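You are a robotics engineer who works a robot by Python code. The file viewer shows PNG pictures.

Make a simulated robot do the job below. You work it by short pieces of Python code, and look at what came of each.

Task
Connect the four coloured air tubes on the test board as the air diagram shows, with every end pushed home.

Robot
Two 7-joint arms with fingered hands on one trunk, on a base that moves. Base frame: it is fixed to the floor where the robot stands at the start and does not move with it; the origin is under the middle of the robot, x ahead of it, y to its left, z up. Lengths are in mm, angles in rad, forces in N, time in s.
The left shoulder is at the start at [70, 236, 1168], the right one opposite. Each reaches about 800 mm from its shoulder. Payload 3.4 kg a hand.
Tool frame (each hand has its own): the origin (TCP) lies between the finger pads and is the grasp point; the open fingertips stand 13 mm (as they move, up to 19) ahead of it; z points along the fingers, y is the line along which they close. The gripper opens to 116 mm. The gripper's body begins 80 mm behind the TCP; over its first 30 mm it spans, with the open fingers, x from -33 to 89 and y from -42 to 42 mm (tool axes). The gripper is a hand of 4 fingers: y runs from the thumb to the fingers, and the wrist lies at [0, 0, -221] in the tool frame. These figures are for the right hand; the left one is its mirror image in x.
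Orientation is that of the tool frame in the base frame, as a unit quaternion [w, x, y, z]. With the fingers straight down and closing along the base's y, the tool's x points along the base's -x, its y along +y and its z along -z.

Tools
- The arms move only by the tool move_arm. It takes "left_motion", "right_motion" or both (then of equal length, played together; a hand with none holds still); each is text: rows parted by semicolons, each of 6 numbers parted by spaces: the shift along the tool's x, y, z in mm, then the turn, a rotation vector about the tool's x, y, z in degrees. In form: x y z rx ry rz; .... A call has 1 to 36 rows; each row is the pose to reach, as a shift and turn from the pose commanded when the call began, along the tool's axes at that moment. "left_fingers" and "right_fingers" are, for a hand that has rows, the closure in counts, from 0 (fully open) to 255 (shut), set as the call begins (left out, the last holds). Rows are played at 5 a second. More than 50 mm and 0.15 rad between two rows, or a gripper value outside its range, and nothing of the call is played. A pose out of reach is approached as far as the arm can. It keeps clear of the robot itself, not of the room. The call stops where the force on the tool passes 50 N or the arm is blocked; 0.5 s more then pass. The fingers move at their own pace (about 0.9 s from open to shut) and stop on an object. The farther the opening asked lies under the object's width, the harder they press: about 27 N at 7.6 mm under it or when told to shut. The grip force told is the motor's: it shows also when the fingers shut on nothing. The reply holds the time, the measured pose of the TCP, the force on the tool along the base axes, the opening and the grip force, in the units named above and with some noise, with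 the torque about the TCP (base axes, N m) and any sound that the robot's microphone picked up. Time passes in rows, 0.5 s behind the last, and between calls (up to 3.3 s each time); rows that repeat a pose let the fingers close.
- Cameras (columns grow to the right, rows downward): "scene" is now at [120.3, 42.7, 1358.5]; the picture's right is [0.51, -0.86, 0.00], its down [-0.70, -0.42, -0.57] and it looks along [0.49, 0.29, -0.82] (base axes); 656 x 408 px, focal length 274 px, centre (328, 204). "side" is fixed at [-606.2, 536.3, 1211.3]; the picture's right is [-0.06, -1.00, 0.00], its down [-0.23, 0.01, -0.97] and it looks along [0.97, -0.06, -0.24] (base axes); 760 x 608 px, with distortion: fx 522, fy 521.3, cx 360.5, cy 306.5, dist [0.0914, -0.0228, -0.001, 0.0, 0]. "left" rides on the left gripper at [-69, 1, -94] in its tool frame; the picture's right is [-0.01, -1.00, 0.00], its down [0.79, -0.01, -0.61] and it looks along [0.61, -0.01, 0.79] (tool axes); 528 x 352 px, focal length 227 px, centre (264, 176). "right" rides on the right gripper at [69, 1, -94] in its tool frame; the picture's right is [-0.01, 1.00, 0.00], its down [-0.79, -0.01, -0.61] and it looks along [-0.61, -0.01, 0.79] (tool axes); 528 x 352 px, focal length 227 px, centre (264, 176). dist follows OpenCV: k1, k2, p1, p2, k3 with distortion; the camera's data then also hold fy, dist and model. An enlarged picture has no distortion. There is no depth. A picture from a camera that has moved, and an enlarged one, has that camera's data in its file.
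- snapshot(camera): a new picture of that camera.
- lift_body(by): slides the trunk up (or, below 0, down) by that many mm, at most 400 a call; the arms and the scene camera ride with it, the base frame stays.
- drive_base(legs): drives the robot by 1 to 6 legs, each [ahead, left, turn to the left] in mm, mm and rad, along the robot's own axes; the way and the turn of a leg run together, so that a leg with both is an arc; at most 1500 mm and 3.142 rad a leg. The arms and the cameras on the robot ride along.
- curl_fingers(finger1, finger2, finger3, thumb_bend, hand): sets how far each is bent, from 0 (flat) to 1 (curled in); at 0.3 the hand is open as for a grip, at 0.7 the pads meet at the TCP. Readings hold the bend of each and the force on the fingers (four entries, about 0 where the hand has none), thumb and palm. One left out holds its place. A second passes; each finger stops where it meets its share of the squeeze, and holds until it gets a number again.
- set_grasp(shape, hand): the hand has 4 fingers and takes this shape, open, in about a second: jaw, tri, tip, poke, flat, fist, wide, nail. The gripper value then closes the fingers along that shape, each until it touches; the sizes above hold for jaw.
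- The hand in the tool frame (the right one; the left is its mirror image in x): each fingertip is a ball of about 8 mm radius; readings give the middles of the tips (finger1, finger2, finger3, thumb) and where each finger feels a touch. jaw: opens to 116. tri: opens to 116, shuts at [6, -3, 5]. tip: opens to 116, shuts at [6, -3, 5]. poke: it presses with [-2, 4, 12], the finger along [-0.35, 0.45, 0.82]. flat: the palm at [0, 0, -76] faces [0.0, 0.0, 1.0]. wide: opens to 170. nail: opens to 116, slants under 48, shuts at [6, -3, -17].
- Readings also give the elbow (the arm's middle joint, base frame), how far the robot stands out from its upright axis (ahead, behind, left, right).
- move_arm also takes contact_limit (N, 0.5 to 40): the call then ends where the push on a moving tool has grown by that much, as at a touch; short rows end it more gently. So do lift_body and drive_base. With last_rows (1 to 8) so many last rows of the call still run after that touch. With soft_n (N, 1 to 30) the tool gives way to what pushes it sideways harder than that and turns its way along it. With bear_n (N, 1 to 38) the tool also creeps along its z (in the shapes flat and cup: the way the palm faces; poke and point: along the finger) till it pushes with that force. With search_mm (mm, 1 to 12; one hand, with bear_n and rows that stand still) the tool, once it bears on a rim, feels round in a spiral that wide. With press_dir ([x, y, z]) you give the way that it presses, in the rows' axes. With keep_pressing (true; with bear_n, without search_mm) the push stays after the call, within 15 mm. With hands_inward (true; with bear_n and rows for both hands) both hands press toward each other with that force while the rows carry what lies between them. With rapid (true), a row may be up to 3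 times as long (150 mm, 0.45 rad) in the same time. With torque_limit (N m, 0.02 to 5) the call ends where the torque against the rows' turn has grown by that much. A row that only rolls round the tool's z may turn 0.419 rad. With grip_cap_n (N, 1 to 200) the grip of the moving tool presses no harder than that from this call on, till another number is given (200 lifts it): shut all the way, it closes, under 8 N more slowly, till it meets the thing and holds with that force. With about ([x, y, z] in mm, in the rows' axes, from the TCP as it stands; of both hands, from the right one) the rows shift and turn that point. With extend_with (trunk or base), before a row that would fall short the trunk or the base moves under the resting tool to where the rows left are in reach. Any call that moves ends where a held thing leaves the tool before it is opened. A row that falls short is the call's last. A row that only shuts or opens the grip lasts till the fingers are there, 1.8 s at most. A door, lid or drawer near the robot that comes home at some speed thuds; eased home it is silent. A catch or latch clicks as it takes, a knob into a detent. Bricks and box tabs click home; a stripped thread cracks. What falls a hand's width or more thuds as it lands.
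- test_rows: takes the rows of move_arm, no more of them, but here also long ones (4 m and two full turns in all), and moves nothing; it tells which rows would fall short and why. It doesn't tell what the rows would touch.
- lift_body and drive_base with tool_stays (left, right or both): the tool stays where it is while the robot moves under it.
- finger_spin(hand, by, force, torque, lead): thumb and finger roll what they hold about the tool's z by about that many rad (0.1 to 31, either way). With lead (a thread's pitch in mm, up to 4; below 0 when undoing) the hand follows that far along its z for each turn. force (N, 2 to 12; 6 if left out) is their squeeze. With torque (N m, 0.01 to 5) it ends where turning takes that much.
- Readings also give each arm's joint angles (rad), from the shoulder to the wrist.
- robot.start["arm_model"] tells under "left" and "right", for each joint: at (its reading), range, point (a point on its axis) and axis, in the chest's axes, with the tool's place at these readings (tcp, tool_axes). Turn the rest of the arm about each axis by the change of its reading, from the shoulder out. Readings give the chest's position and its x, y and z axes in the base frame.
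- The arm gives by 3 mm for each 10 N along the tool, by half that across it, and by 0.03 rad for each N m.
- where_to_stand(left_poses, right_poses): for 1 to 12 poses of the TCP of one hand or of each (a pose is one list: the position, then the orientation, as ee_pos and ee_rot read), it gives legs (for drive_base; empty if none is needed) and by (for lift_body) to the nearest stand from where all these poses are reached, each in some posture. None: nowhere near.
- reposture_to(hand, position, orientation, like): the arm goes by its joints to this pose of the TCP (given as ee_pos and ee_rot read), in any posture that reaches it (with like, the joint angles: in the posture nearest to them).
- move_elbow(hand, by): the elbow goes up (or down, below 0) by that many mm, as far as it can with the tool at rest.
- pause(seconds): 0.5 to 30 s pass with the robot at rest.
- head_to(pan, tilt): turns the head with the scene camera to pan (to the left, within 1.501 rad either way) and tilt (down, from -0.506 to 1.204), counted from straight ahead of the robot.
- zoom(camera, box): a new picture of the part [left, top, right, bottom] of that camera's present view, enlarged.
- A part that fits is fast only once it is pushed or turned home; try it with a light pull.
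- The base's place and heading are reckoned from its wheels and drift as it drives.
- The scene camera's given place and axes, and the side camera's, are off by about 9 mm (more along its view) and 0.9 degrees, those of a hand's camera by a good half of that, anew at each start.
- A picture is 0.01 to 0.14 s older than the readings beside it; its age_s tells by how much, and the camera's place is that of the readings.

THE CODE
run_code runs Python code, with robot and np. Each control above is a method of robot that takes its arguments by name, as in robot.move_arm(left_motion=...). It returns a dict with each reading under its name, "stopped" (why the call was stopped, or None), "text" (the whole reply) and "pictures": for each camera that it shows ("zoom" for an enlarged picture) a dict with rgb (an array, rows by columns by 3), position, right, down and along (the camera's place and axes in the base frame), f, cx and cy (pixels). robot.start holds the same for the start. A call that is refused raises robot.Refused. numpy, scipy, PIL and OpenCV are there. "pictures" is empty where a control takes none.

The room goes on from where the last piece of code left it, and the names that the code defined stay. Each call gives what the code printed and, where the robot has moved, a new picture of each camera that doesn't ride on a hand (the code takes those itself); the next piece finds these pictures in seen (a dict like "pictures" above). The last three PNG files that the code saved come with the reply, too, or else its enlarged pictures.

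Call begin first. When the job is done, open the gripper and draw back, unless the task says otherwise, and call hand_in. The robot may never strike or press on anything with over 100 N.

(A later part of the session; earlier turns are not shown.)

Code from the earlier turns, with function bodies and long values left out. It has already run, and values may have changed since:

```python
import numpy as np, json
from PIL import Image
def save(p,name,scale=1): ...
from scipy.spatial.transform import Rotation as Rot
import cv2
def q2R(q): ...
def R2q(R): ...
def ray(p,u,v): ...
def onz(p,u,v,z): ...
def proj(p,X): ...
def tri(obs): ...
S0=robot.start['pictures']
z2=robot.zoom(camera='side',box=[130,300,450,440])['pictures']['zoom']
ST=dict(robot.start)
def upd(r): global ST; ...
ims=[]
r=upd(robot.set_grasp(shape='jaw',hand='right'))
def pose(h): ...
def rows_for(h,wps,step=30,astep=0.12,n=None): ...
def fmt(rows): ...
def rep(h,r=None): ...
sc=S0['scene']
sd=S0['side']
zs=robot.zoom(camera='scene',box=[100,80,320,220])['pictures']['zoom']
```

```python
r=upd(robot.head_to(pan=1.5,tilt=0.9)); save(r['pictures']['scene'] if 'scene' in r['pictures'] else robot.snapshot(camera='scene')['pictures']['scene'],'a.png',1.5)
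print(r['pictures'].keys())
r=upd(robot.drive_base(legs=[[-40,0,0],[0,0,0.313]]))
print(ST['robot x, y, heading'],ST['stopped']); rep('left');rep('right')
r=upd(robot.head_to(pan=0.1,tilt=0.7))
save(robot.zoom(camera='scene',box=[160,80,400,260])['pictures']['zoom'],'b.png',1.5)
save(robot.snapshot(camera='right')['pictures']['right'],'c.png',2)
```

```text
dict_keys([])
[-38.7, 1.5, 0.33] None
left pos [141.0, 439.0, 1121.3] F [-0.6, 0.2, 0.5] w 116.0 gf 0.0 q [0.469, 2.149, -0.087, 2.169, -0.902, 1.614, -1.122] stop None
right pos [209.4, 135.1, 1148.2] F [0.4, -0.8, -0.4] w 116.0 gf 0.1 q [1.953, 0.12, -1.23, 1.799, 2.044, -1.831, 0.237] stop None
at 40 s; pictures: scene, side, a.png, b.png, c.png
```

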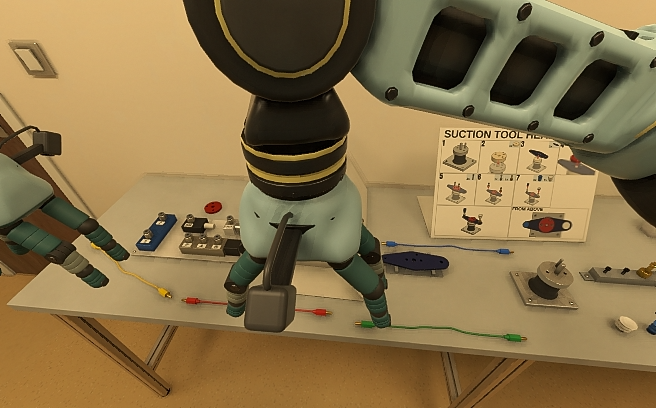

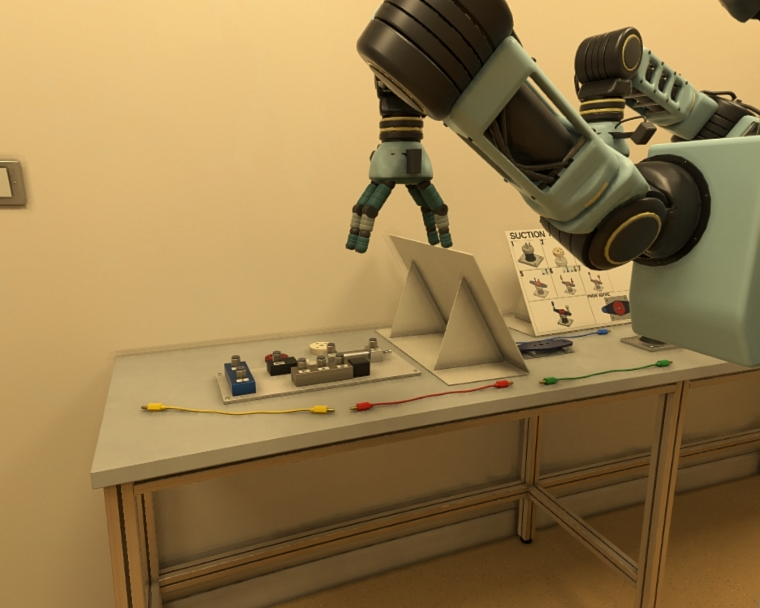

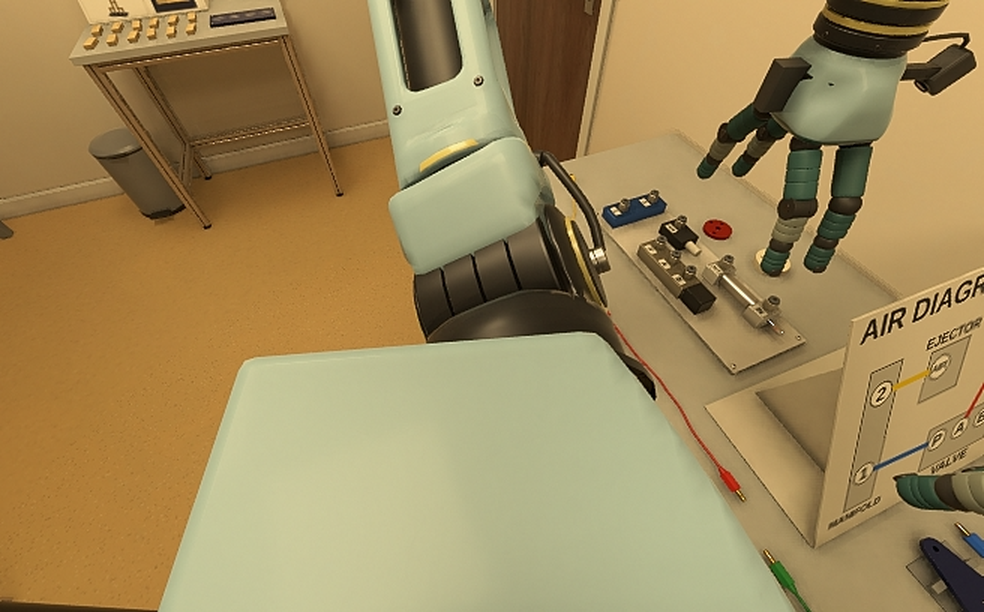

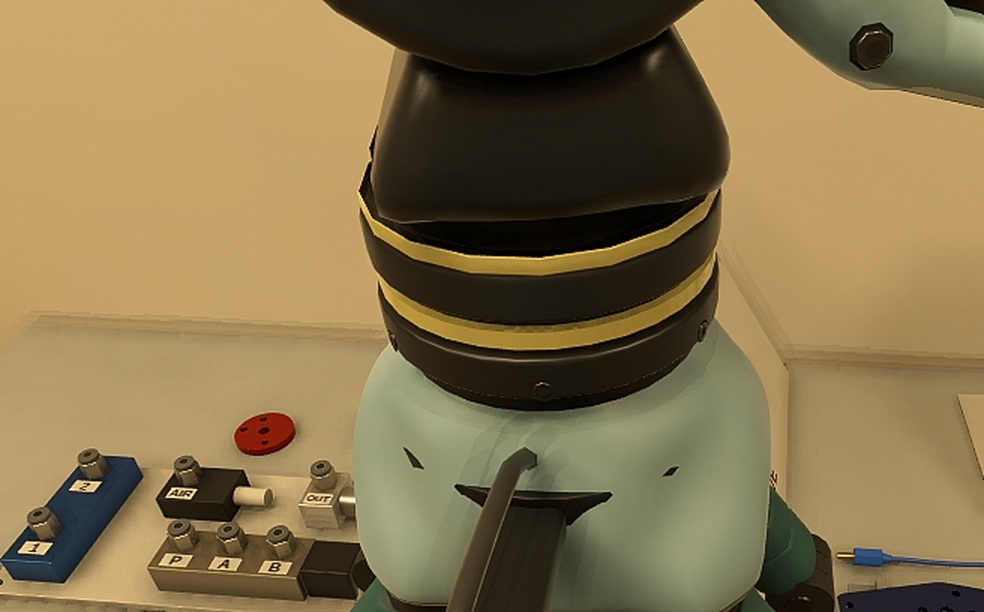

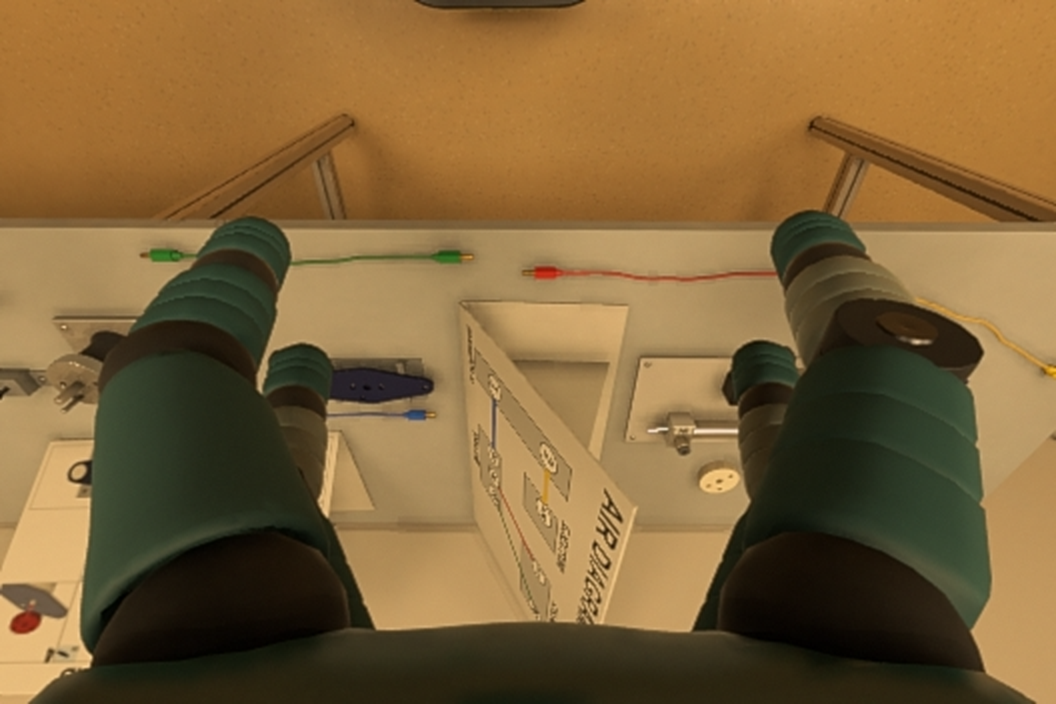

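```python
TH=0.31
RT=Rot.from_euler('z',TH).as_matrix()   # table frame -> base frame
def B(p): return RT@np.array(p,float)
def T(p): return RT.T@np.array(p,float)
AM=robot.start['arm_model']
def fk_chest(h,q):
    m=AM[h]; R=np.eye(3); t=np.zeros(3); pts=[]
    for i in range(7):
        a=np.array(m['axis'][i]);a=a/np.linalg.norm(a); c=np.array(m['point'][i])
        pts.append(R@c+t)
        Ri=Rot.from_rotvec(a*(q[i]-m['at'][i])).as_matrix()
        t=R@(c-Ri@c)+t; R=R@Ri
    return R@np.array(m['tcp'])+t, R@np.array(m['tool_axes']).T, np.array(pts)
def fk(h,q):
    p,R,pts=fk_chest(h,q); C=np.array(ST['chest axes']).T; c=np.array(ST['chest position'])
    return C@p+c,C@R,(C@pts.T).T+c
for h in('left','right'):
    p,R,pts=fk(h,ST[h+'_joint angles']); print(p,ST[h+'_ee_pos']); print(pts)
def go(h,wps,step=30,astep=0.12,**kw):
    rows=rows_for(h,wps,step,astep)
    assert len(rows)<=36,len(rows)
    r=upd(robot.move_arm(**{h+'_motion':fmt(rows)},**kw))
    p,R=pose(h); e=np.array(wps[-1][0])-p; ea=np.linalg.norm(Rot.from_matrix(R.T@wps[-1][1]).as_rotvec())
    if r['stopped'] or np.linalg.norm(e)>3 or ea>0.03: print('!!',h,'stopped',r['stopped'],'err',T(e),round(ea,3))
    return r
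p,R=pose('right')
print(T(p))
go('right',[(p+B([0,-300,0]),R)])
upd(robot.drive_base(legs=[[0,-150,0]]))
upd(robot.head_to(pan=0.5,tilt=0.7))
save(robot.zoom(camera='scene',box=[200,100,460,280])['pictures']['zoom'],'b.png',1.5)
p,R=pose('left')
z=robot.zoom(camera='side',box=[330,100,530,280])['pictures']['zoom'];save(z,'c.png',1)
rep('left');rep('right')
```

```text
[ 140.5  437.5 1122.4] [140.9, 439.4, 1121.3]
[[ -27.   182.6 1168.3]
 [ -48.6  245.9 1168.2]
 [ -90.1  304.4 1208.3]
 [-162.3  450.6 1312.5]
 [ -64.   461.6 1334.7]
 [ 140.7  437.4 1343.8]
 [ 140.7  437.5 1288.8]]
[ 209.   133.2 1149.5] [209.2, 135.4, 1148.2]
[[  82.2 -137.7 1168.3]
 [ 103.8 -201.  1168.3]
 [ 178.5 -185.8 1198.7]
 [ 343.5 -125.2 1279.6]
 [ 316.4  -35.3 1317.4]
 [ 209.2  132.8 1370.9]
 [ 209.1  133.  1315.9]]
[ 240.5   65.1 1148.2]
left pos [189.8, 298.8, 1120.4] F [-0.3, -0.5, -0.1] w 116.0 gf 0.1 q [0.469, 2.147, -0.091, 2.169, -0.906, 1.613, -1.124] stop None
right pos [346.3, -290.7, 1148.9] F [-1.2, -0.5, -0.3] w 115.8 gf 0.1 q [2.079, 1.304, -1.276, 2.32, 2.258, -2.014, -0.374] stop None
at 46 s; pictures: scene, side, b.png, c.png
```

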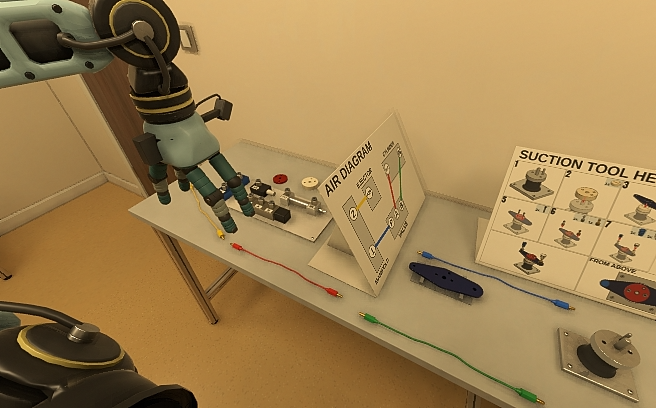

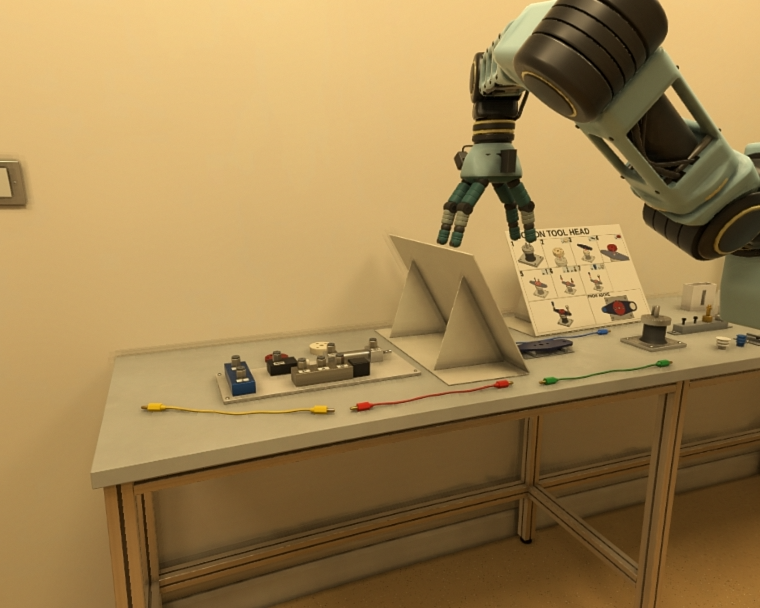

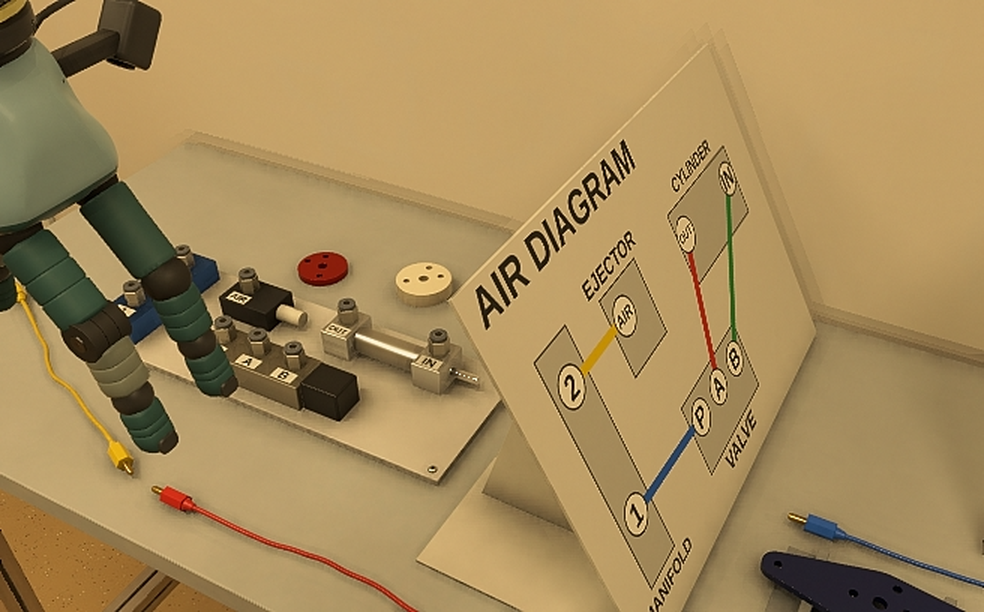

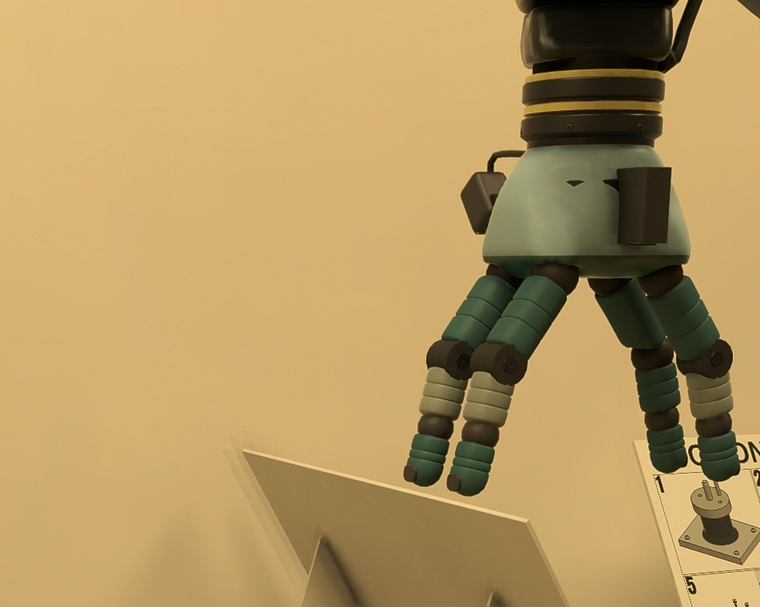

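```python
from scipy.optimize import least_squares
def Rz(a): return Rot.from_euler('z',a,degrees=True).as_matrix()
def Rxz(x,z):
    x=np.array(x,float);z=np.array(z,float);z/=np.linalg.norm(z);x-=z*(x@z);x/=np.linalg.norm(x)
    return np.c_[x,np.cross(z,x),z]
SG={'right':1,'left':-1}   # camera is at SG*x ; plug tip points to -SG*x
def R_pick(h,tipdir):  # table frame; tipdir: horizontal direction of the plug's tip
    return Rxz(-SG[h]*np.array(tipdir,float),[0,0,-1])
def R_ins(h,yaw,pitch=0):
    z=Rz(yaw)@np.array([np.cos(np.radians(pitch)),0,-np.sin(np.radians(pitch))])
    return Rxz(SG[h]*np.array([0,0,1.]),z)
def ik(h,p,R,q0,w=0.5):
    lo,hi=np.array(AM[h]['range']).T
    def f(q):
        pp,RR,_=fk_chest(h,q)
        return np.r_[pp-p,200*Rot.from_matrix(RR@R.T).as_rotvec(),w*(q-q0)]
    s=least_squares(f,np.clip(q0,lo+0.03,hi-0.03),bounds=(lo+0.02,hi-0.02))
    return s.x,np.linalg.norm(s.fun[:6])
np.set_printoptions(precision=2,suppress=True,linewidth=170)
rng=np.random.default_rng(0)
def scan(h,p,R,chest,N=25):
    lo,hi=np.array(AM[h]['range']).T; out=[]
    for i in range(N):
        q,e=ik(h,np.array(p)-chest,R,rng.uniform(lo,hi),w=0.05)
        if e<1:
            pts=fk_chest(h,q)[2]+chest; out.append((min(np.min(q-lo),np.min(hi-q)),q,pts[3]))
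    out.sort(key=lambda o:-o[0])
    for m,q,el in out[:5]: print('  ',round(m,2),q,'elbow',el.round())
for cz in (1168,1080):
    chest=np.array([-60,470,cz]);print('chest',chest)
    print('R pick');scan('right',[410,300,815],R_pick('right',[0,-1,0]),chest)
    print('R ins');scan('right',[630,400,890],R_ins('right',20),chest)
    print('L pick');scan('left',[410,620,815],R_pick('left',[0,1,0]),chest)
    print('L ins');scan('left',[630,567,890],R_ins('left',-20),chest)
```

```text
chest [ -60  470 1168]
R pick
   0.63 [ 1.27  0.73 -1.59  1.68 -1.82  1.38 -2.17] elbow [ 220.   71. 1102.]
   0.55 [ 1.6   0.67 -2.02  1.68 -1.59  1.14 -2.13] elbow [ 238.   82. 1163.]
   0.51 [ 1.09  0.72 -1.36  1.68 -1.94  1.5  -2.21] elbow [ 209.   73. 1069.]
   0.45 [ 1.    0.7  -1.24  1.68  1.14 -1.56  0.91] elbow [ 203.   77. 1052.]
   0.4 [ 0.92  0.68 -1.14  1.68  1.08 -1.61  0.88] elbow [ 198.   81. 1038.]
R ins
   0.8 [ 0.97  0.46 -1.56  1.21  2.07  0.63  0.74] elbow [ 221.  137. 1023.]
   0.8 [ 0.69  0.39 -1.09  1.21  1.85  0.41  0.57] elbow [186. 151. 975.]
   0.69 [ 1.1   0.45 -1.77  1.21 -0.98 -0.72 -2.31] elbow [ 236.  139. 1045.]
   0.67 [ 1.14  0.44 -1.83  1.21  2.19  0.75  0.86] elbow [ 240.  141. 1052.]
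   0.67 [ 1.14  0.44 -1.84  1.21  2.19  0.75  0.86] elbow [ 240.  141. 1053.]
L pick
   0.67 [ 1.51  0.65 -1.9   1.66 -1.66  1.21 -2.11] elbow [ 241.  849. 1145.]
   0.43 [ 1.68  0.58 -2.13  1.66  1.63 -1.07  1.04] elbow [ 250.  835. 1181.]
   0.06 [ 0.5   0.28 -0.53  1.66  0.51 -1.95  0.58] elbow [158. 767. 947.]
   0.05 [ 0.5   0.28 -0.52  1.66  0.5  -1.95  0.57] elbow [158. 766. 946.]
   0.02 [ 1.96  0.34 -2.55  1.66 -1.13  0.76 -2.2 ] elbow [ 260.  781. 1248.]
L ins
   0.85 [ 0.98  0.53 -1.57  1.24  2.01  0.62  0.82] elbow [ 215.  819. 1029.]
   0.81 [ 0.58  0.4  -0.89  1.24  1.68  0.29  0.6 ] elbow [165. 792. 961.]
   0.74 [ 1.08  0.53 -1.73  1.24 -1.06 -0.69 -2.27] elbow [ 227.  818. 1046.]
   0.7 [ 1.02  0.53 -1.64  1.24 -1.1  -0.65 -2.3 ] elbow [ 220.  819. 1036.]
   0.59 [ 0.4   0.19 -0.48  1.24  0.89  0.05  1.02] elbow [137. 744. 929.]
chest [ -60  470 1080]
R pick
   0.52 [ 1.85  0.71 -2.05  1.77 -1.42  1.25 -2.15] elbow [ 227.   74. 1128.]
   0.51 [ 1.85  0.7  -2.05  1.77  1.73 -1.24  0.99] elbow [ 227.   74. 1130.]
   0.41 [ 1.93  0.67 -2.16  1.77  1.8  -1.18  0.98] elbow [ 228.   82. 1147.]
   0.16 [ 0.98  0.66 -0.97  1.77 -1.99  1.85 -2.23] elbow [208.  83. 965.]
   0.03 [ 0.82  0.55 -0.76  1.77  0.98 -1.98  0.83] elbow [201. 106. 930.]
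R ins
   0.43 [ 0.84  0.53 -1.15  1.48  2.43  0.49  0.12] elbow [202. 116. 923.]
   0.38 [ 0.37 -0.02 -0.26  1.48  0.35 -0.28  1.31] elbow [133. 246. 835.]
   0.36 [ 1.2   0.58 -1.65  1.48 -0.7  -0.67 -2.64] elbow [234. 105. 989.]
   0.36 [ 0.36 -0.04 -0.24  1.48  0.39 -0.29  1.25] elbow [131. 251. 835.]
   0.32 [ 1.55  0.47 -2.17  1.48  2.55  0.85  0.84] elbow [ 262.  128. 1060.]
L pick
   0.67 [ 1.71  0.7  -1.88  1.76  1.64 -1.34  1.03] elbow [ 234.  860. 1104.]
   0.63 [ 1.65  0.71 -1.81  1.76  1.6  -1.38  1.04] elbow [ 233.  862. 1093.]
   0.51 [ 1.49  0.73 -1.61  1.76 -1.65  1.49 -2.11] elbow [ 231.  865. 1062.]
   0.44 [ 1.38  0.73 -1.47  1.76 -1.72  1.57 -2.12] elbow [ 228.  865. 1041.]
   0.35 [ 1.26  0.71 -1.32  1.76  1.35 -1.65  1.01] elbow [ 225.  862. 1018.]
L ins
   0.73 [ 0.47  0.32 -0.55  1.51 -0.19 -0.25  2.26] elbow [151. 778. 857.]
   0.71 [ 0.46  0.31 -0.53  1.51 -0.13 -0.24  2.18] elbow [149. 773. 854.]
   0.56 [ 0.5   0.37 -0.61  1.51 -0.31 -0.26  2.44] elbow [155. 788. 863.]
   0.5 [ 0.37  0.1  -0.29  1.51  0.42 -0.28  1.36] elbow [133. 723. 836.]
   0.47 [ 0.87  0.63 -1.2   1.51  2.39  0.47  0.23] elbow [197. 843. 937.]
at 46 s; pictures: none, as the robot has not moved
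```

```python
def base_T():
    x,y,a=ST['robot x, y, heading']; return T([x,y,0])[:2],a-TH
def drive_to(n,u,da=0):
    x,y,a=ST['robot x, y, heading']; d=Rot.from_euler('z',-a).as_matrix()@(B([n,u,0])-[x,y,0])
    legs=[]
    dt=TH+da-a
    if abs(dt)>0.015:
        legs.append([0,0,float(dt)]); d=Rot.from_euler('z',-dt).as_matrix()@d
    legs.append([float(d[0]),float(d[1]),0])
    r=upd(robot.drive_base(legs=legs)); print('base',base_T(),r['stopped']); return r
def poseT(h):
    p,R=pose(h); return T(p),RT.T@R
def goT(h,wps,**kw): return go(h,[(B(p),RT@R) for p,R in wps],**kw)
def repost(h,p,R,like):
    r=upd(robot.reposture_to(hand=h,position=[float(v) for v in B(p)],orientation=R2q(RT@R),like=[float(v) for v in like])); 
    print(h,poseT(h)[0],ST[h+'_joint angles'],'elbow',T(ST[h+'_elbow']),r['stopped']); return r
upd(robot.lift_body(by=60))
drive_to(-120,480)
QP=np.array([1.5,0.7,-1.8,1.7,1.5,-1.3,1.0])
repost('left',[300,700,1080],R_pick('left',[0,1,0]),QP)
repost('right',[290,280,1100],R_pick('right',[0,-1,0]),QP)
upd(robot.head_to(pan=0.0,tilt=0.85))
print(ST['chest position'])
```

```text
base (array([-123.54,  477.76]), 0.006000000000000005) None
left [ 300.02  699.94 1079.6 ] [1.759, 1.03, -1.557, 2.012, 1.733, -1.686, 0.991] elbow [ 108.66  936.81 1262.6 ] None
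right [ 290.46  278.68 1100.2 ] [1.829, 0.998, -1.564, 2.046, 1.794, -1.702, 1.07] elbow [ 117.57   28.07 1276.8 ] None
[-259.2, 419.5, 1231.5]
at 59 s; pictures: scene, side
```

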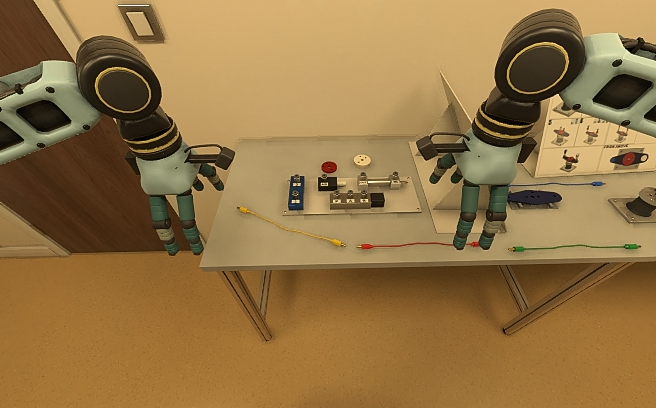

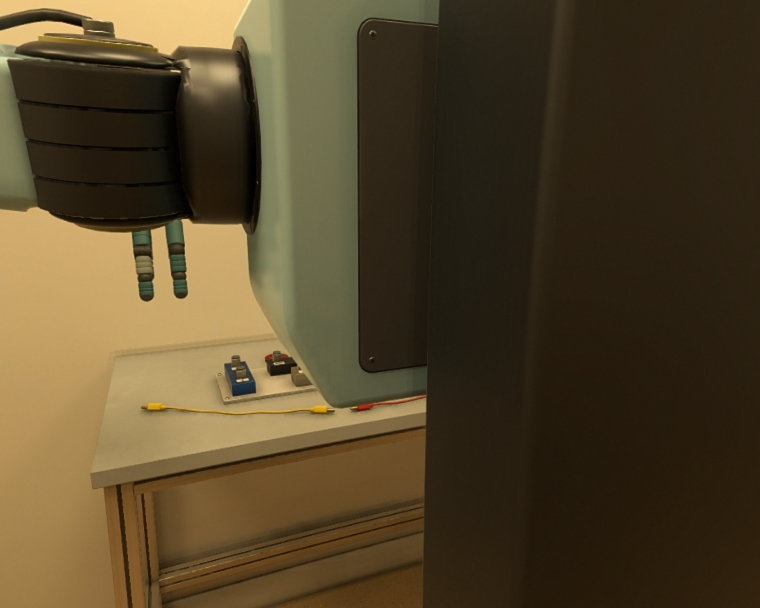

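```python
drive_to(-70,470)
upd(robot.lift_body(by=-50))
CAM={'right':np.array([69,1,-94.]),'left':np.array([-69,1,-94.])}
def snap(c): return robot.snapshot(camera=c)['pictures'][c]
def zoom(c,box): return robot.zoom(camera=c,box=[float(b) for b in box])['pictures']['zoom']
goT('left',[([430,700,960],R_pick('left',[0,1,0])),([520,680,900],R_pick('left',[0,1,0]))])
goT('right',[([330,330,1000],R_pick('right',[0,-1,0])),([410,400,900],R_pick('right',[0,-1,0]))])
pl=snap('left');pr=snap('right');save(pl,'l.png',2);save(pr,'r.png',2)
rep('left');rep('right')
```

```text
base (array([-70.95, 469.52]), 0.0050000000000000044) None
!! left stopped None err [ 2.15 -1.4   3.9 ] 0.005
!! right stopped None err [-1.24 -4.32 -0.1 ] 0.003
left pos [286.4, 807.3, 896.7] F [-0.2, 0.8, 0.3] w 116.1 gf 0.0 q [1.51, 0.538, -1.677, 1.129, 1.581, -1.422, 0.592] stop None
right pos [268.3, 510.5, 900.1] F [0.0, 0.5, -0.2] w 115.8 gf 0.0 q [1.55, 0.459, -1.724, 1.611, 1.543, -1.408, 1.161] stop None
at 67 s; pictures: scene, side, l.png, r.png
```

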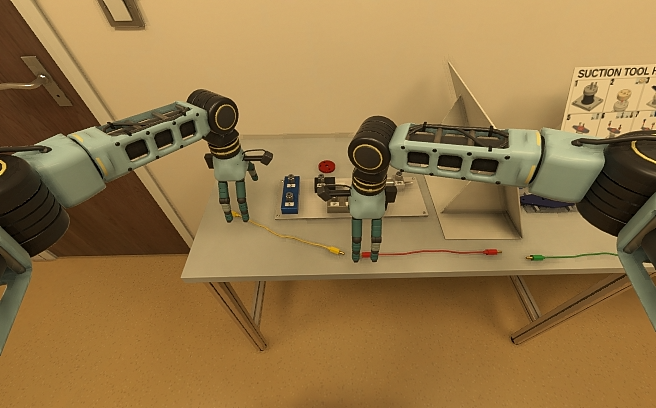

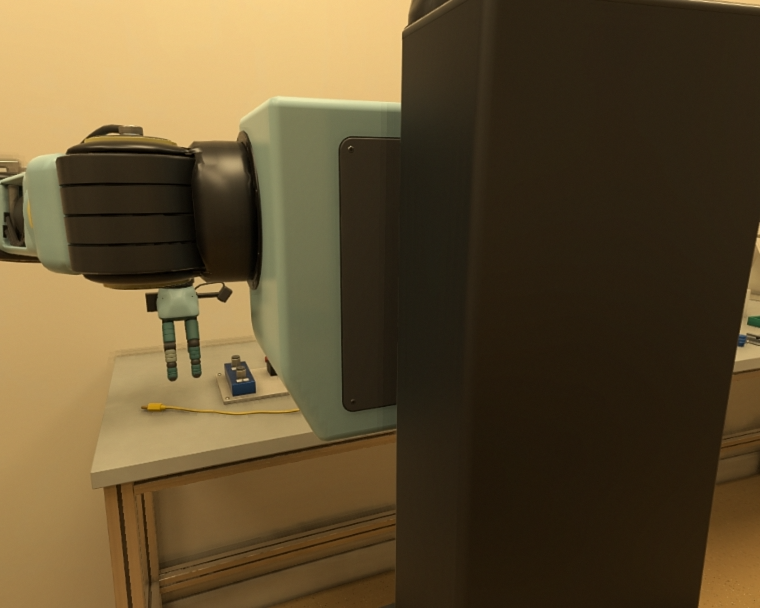

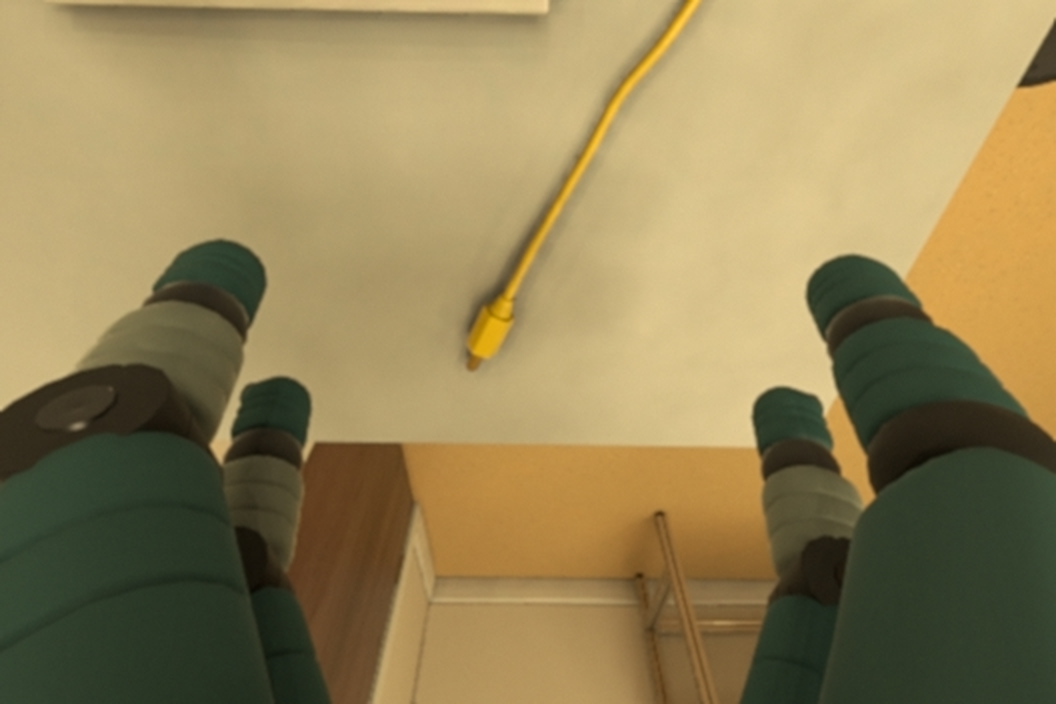

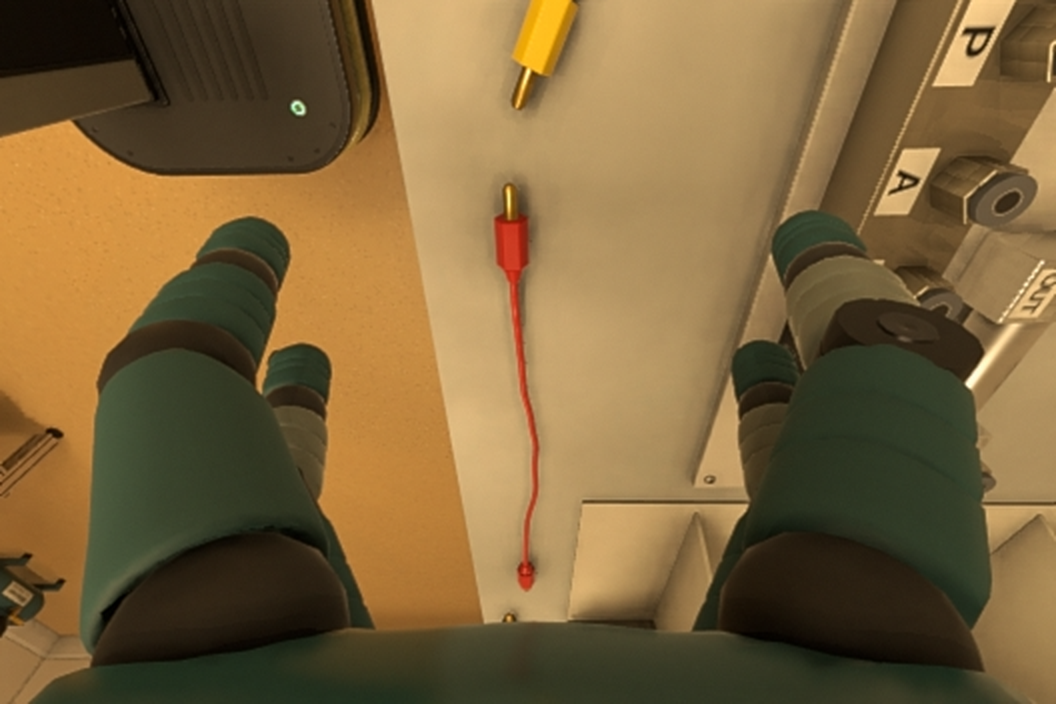

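```python
za=zoom('right',[190,0,322,88]);zb=zoom('right',[190,70,322,158]);zc=zoom('right',[440,65,528,125]);zd=zoom('left',[190,125,300,198])
Image.fromarray(np.vstack([np.hstack([za['rgb'],zb['rgb']]),np.hstack([zc['rgb'],zd['rgb']])])).resize((1584,1056),Image.LANCZOS).save('a.png')
ze=zoom('side',[120,370,200,434]);save(ze,'b.png')
zf=zoom('side',[215,345,295,409]);save(zf,'c.png')
for i in range(4):
    upd(robot.pause(seconds=0.5)); print(poseT('left')[0],ST['left_ee_rot'],poseT('right')[0],ST['right_ee_rot'])
print(pr['position'],pr['right'],pr['down'],pr['along'])
```

```text
[518.93 681.48 896.8 ] [-0.001, 0.588, 0.809, -0.001] [411.21 404.22 900.2 ] [0.001, 0.59, 0.807, -0.001]
[518.9  681.39 896.8 ] [-0.001, 0.588, 0.809, -0.001] [411.09 404.16 900.2 ] [0.001, 0.59, 0.807, -0.001]
[518.9  681.39 896.8 ] [-0.001, 0.588, 0.809, -0.001] [411.09 404.16 900.2 ] [0.001, 0.59, 0.807, -0.001]
[518.9  681.39 896.8 ] [-0.001, 0.588, 0.809, -0.001] [411.09 404.16 900.2 ] [0.001, 0.59, 0.807, -0.001]
[247.3 576.3 994.6] [ 0.95  0.3  -0.  ] [ 0.24 -0.76  0.61] [ 0.18 -0.58 -0.79]
at 69 s; pictures: scene, side, a.png, b.png, c.png
```

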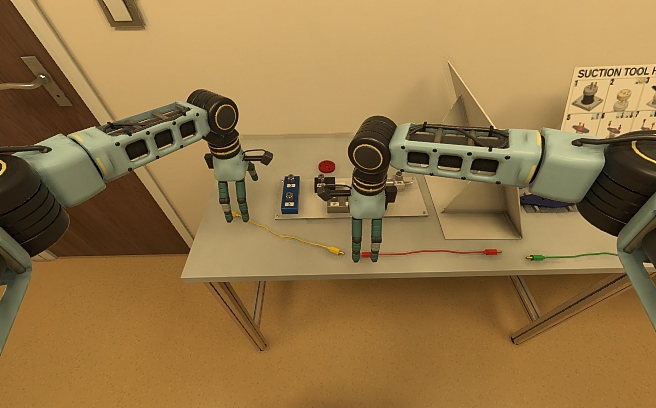

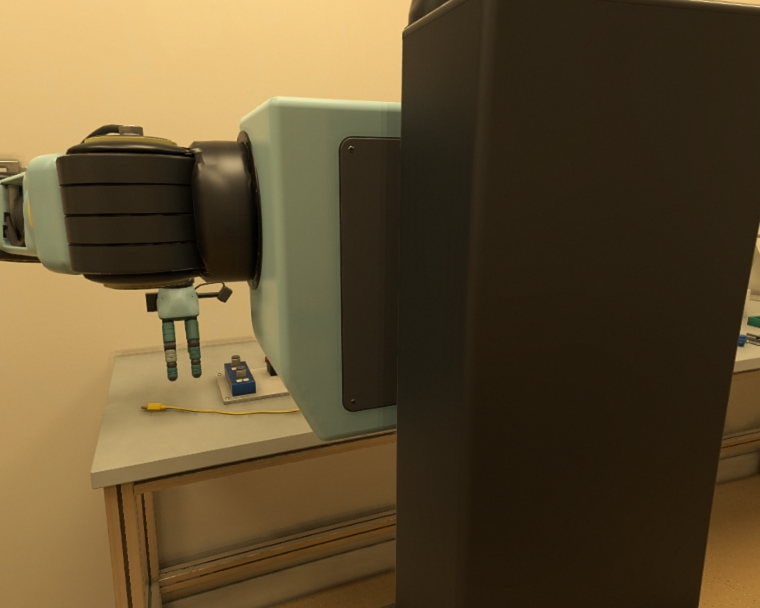

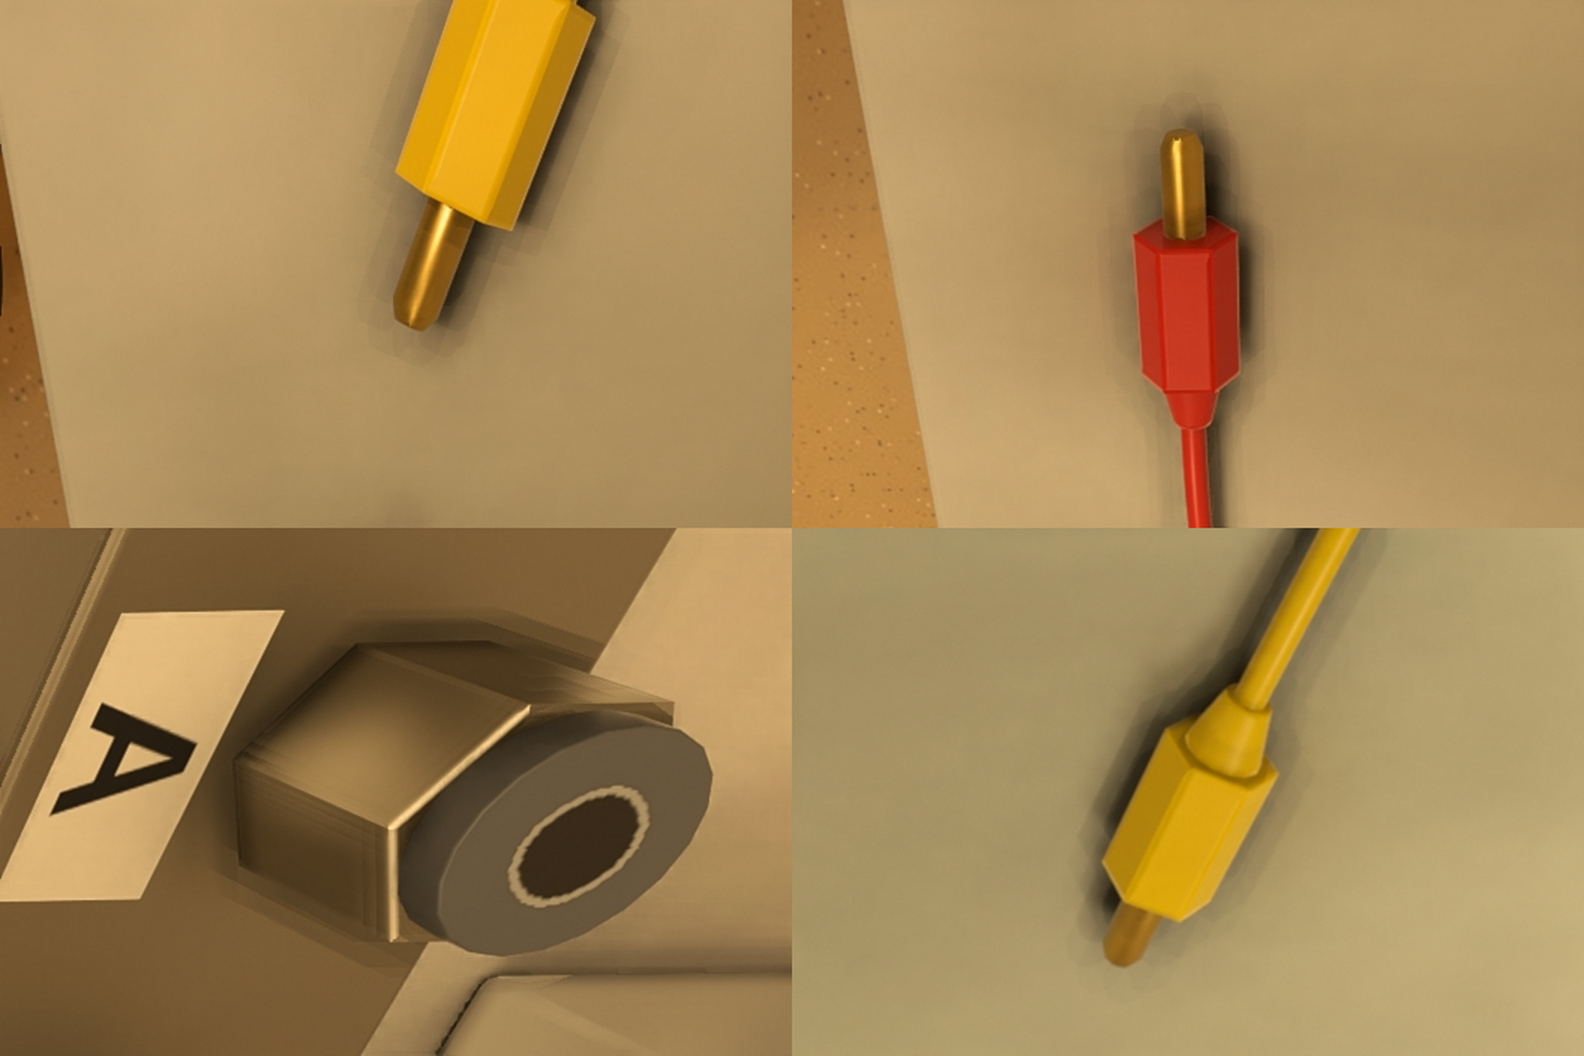

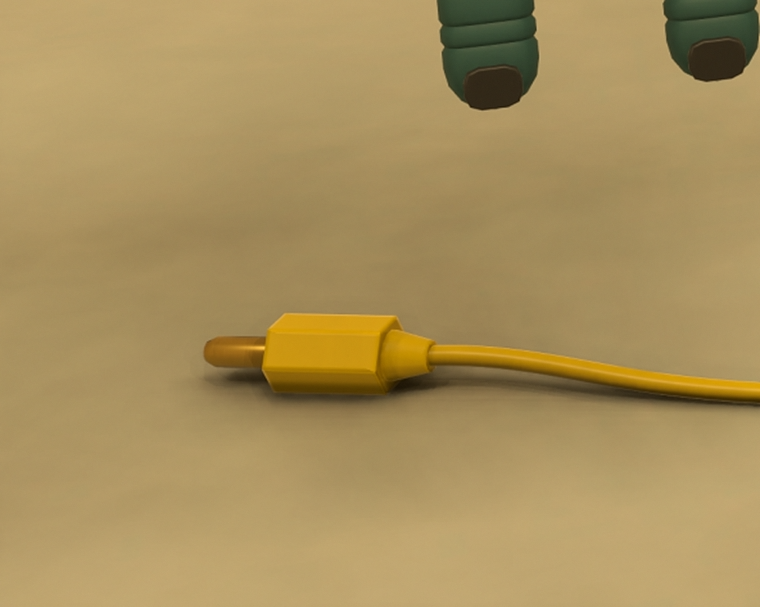

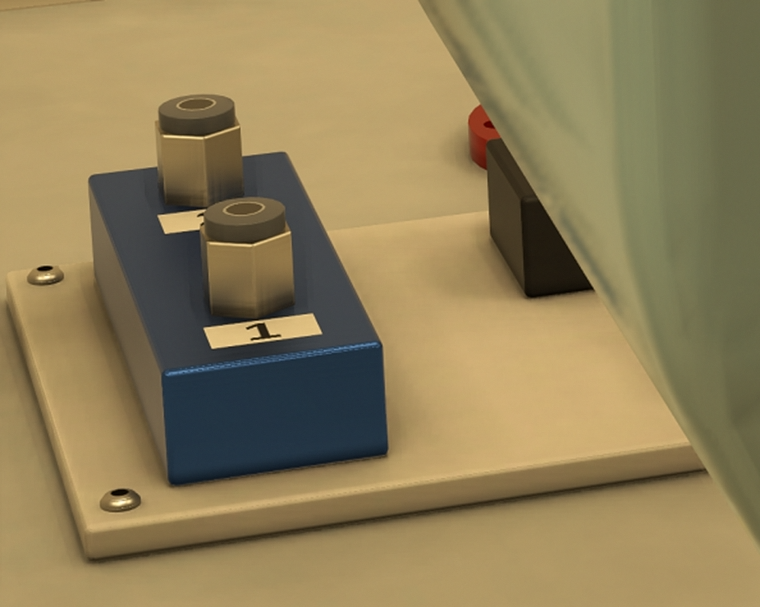

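```python
goT('left',[([450,720,1000],R_pick('left',[0,1,0]))])
goT('right',[([400,380,1000],R_pick('right',[0,-1,0]))])
goT('right',[([480,400,980],R_ins('right',10,30))],astep=0.1); rep('right'); print(T(ST['right_elbow']))
goT('left',[([450,700,980],R_ins('left',-10,30))],astep=0.1); rep('left'); print(T(ST['left_elbow']))
pl=snap('left');pr=snap('right');save(pl,'l.png',2);save(pr,'r.png',2)
print(ST['chest position'])
```

```text
!! right stopped None err [2.36 4.71 0.8 ] 0.001
right pos [334.8, 525.9, 980.9] F [0.5, 0.0, 0.2] w 115.8 gf 0.0 q [1.154, 0.747, -1.457, 2.15, 0.208, -1.271, 2.943] stop None
[ 207.45   70.68 1092.  ]
!! left stopped None err [ 1.31  0.12 -2.9 ] 0.004
left pos [213.8, 803.4, 982.9] F [-0.1, 0.5, 0.0] w 116.1 gf 0.0 q [1.204, 1.374, -1.536, 2.365, 0.258, -0.846, 2.902] stop None
[  75.83  972.31 1154.1 ]
[-205.1, 428.5, 1180.8]
at 80 s; pictures: scene, side, l.png, r.png
```

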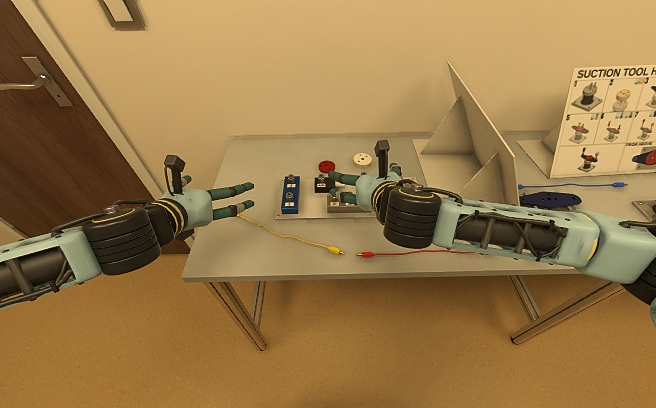

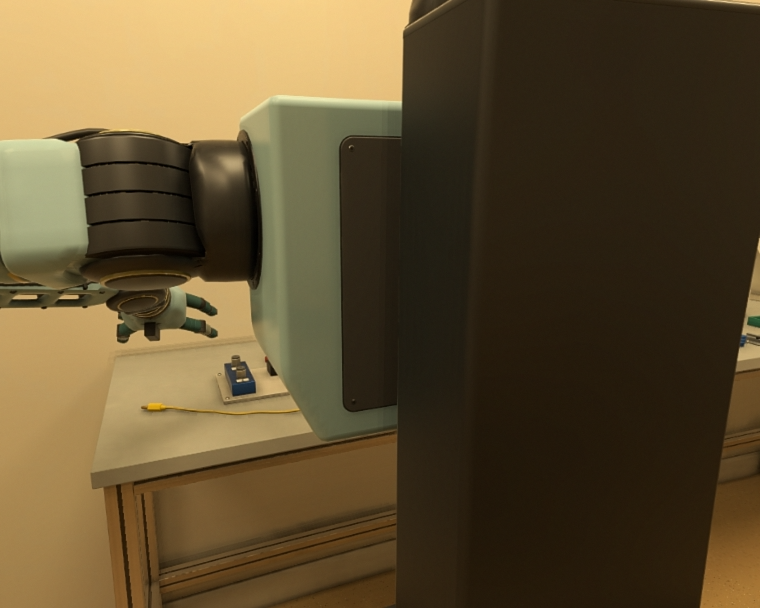

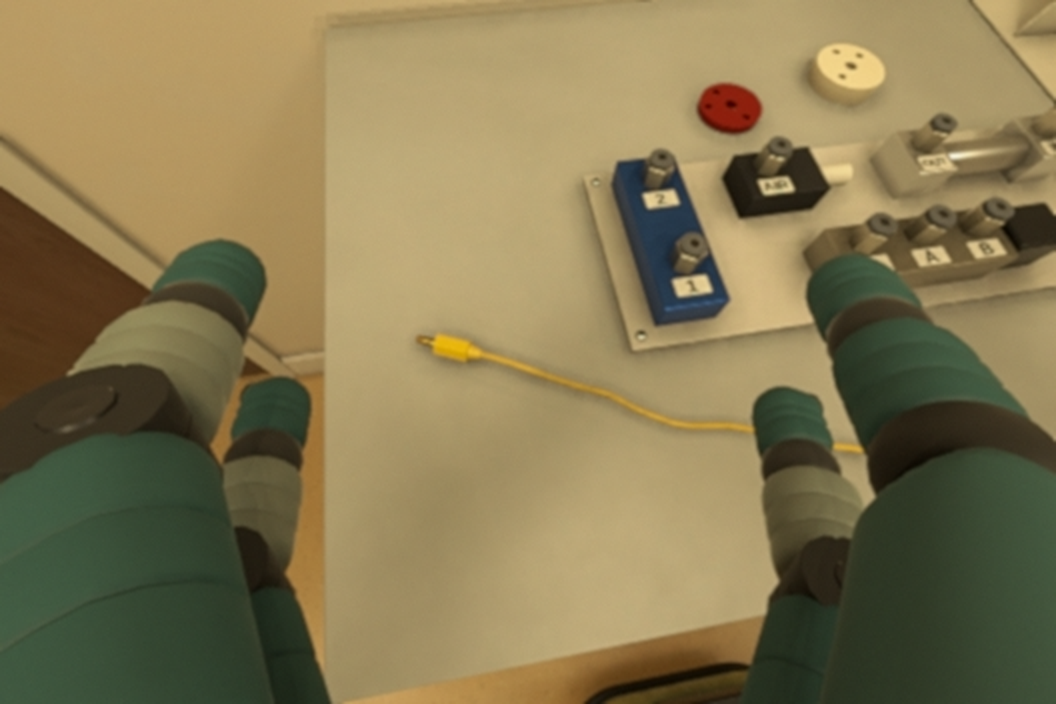

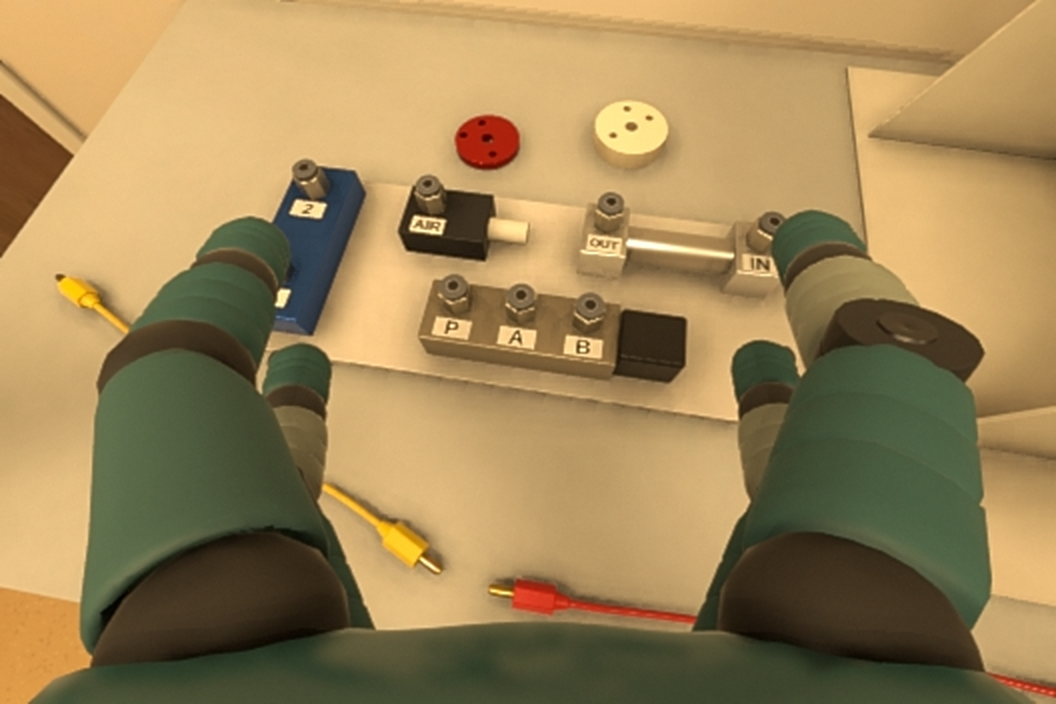

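```python
QI=np.array([0.97,0.46,-1.56,1.5,2.07,0.63,0.74])
repost('right',[500,400,1000],R_ins('right',20,10),QI)
repost('left',[480,720,1000],R_ins('left',-20,10),QI)
PORT={'1':[564,567,857],'2':[633,567,857],'AIR':[633,482,857],'P':[561,447,858],'A':[560,407,858],'B':[562,367,858],'OUT':[634,370,860],'IN':[635,263,860]}
PORT={k:np.array(v,float) for k,v in PORT.items()}
def camT(p):
    q=dict(p)
    for k in('position','right','down','along'): q[k]=T(p[k])
    return q
def shot(h,box=None):
    r=robot.snapshot(camera=h) if box is None else robot.zoom(camera=h,box=[float(b) for b in box])
    upd(r); p=camT(r['pictures'][h if box is None else 'zoom'])
    if h in('left','right'): p['tool']=poseT(h); p['hand']=h; p['q']=list(ST[h+'_joint angles'])
    return p
def boxat(uv,w,W=528,H=352):
    hh=w*H/W; x=np.clip(uv[0]-w/2,0,W-w); y=np.clip(uv[1]-hh/2,0,H-hh); return [x,y,x+w,y+hh]
def rectify(p,c,half=20,res=0.1):
    g=np.arange(-half,half,res)+res/2
    uu,nn=np.meshgrid(-g,-g)
    X=np.stack([c[0]+nn,c[1]+uu,np.full_like(uu,c[2])],-1)-p['position']
    z=X@p['along']; mx=p['cx']+p['f']*(X@p['right'])/z; my=p['cy']+p['f']*(X@p['down'])/z
    return cv2.remap(p['rgb'],mx.astype(np.float32),my.astype(np.float32),cv2.INTER_LINEAR)
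p=shot('right'); ims=[]
print({k:v for k,v in p.items() if k!='rgb'})
for k,c in PORT.items():
    z=shot('right',boxat(proj(p,c),88)); ims.append(rectify(z,c))
Image.fromarray(np.vstack([np.hstack(ims[:4]),np.hstack(ims[4:])])).save('a.png'); save(p,'r.png',2)
```

```text
right [ 499.75  400.01 1000.  ] [0.834, 0.84, -1.272, 2.112, 2.829, 0.869, -0.161] elbow [ 162.34   50.48 1050.8 ] None
left [479.57 720.23 999.1 ] [0.981, 1.447, -1.456, 2.178, 2.482, 0.449, 0.429] elbow [  55.66  974.58 1149.8 ] None
{'position': array([ 422.34,  372.73, 1085.  ]), 'right': array([ 0.34, -0.94, -0.01]), 'down': array([-0.69, -0.25, -0.68]), 'along': array([ 0.64,  0.24, -0.73]), 'f': 226.9, 'cx': 264.0, 'cy': 176.0, 'age_s': 0.08, 'tool': (array([499.75, 400.01, 999.9 ]), array([[ 0.16,  0.34,  0.93],
       [ 0.06, -0.94,  0.34],
       [ 0.98,  0.  , -0.17]])), 'hand': 'right', 'q': [0.833, 0.84, -1.269, 2.114, 2.833, 0.869, -0.166]}
at 86 s; pictures: scene, side, a.png, r.png
```

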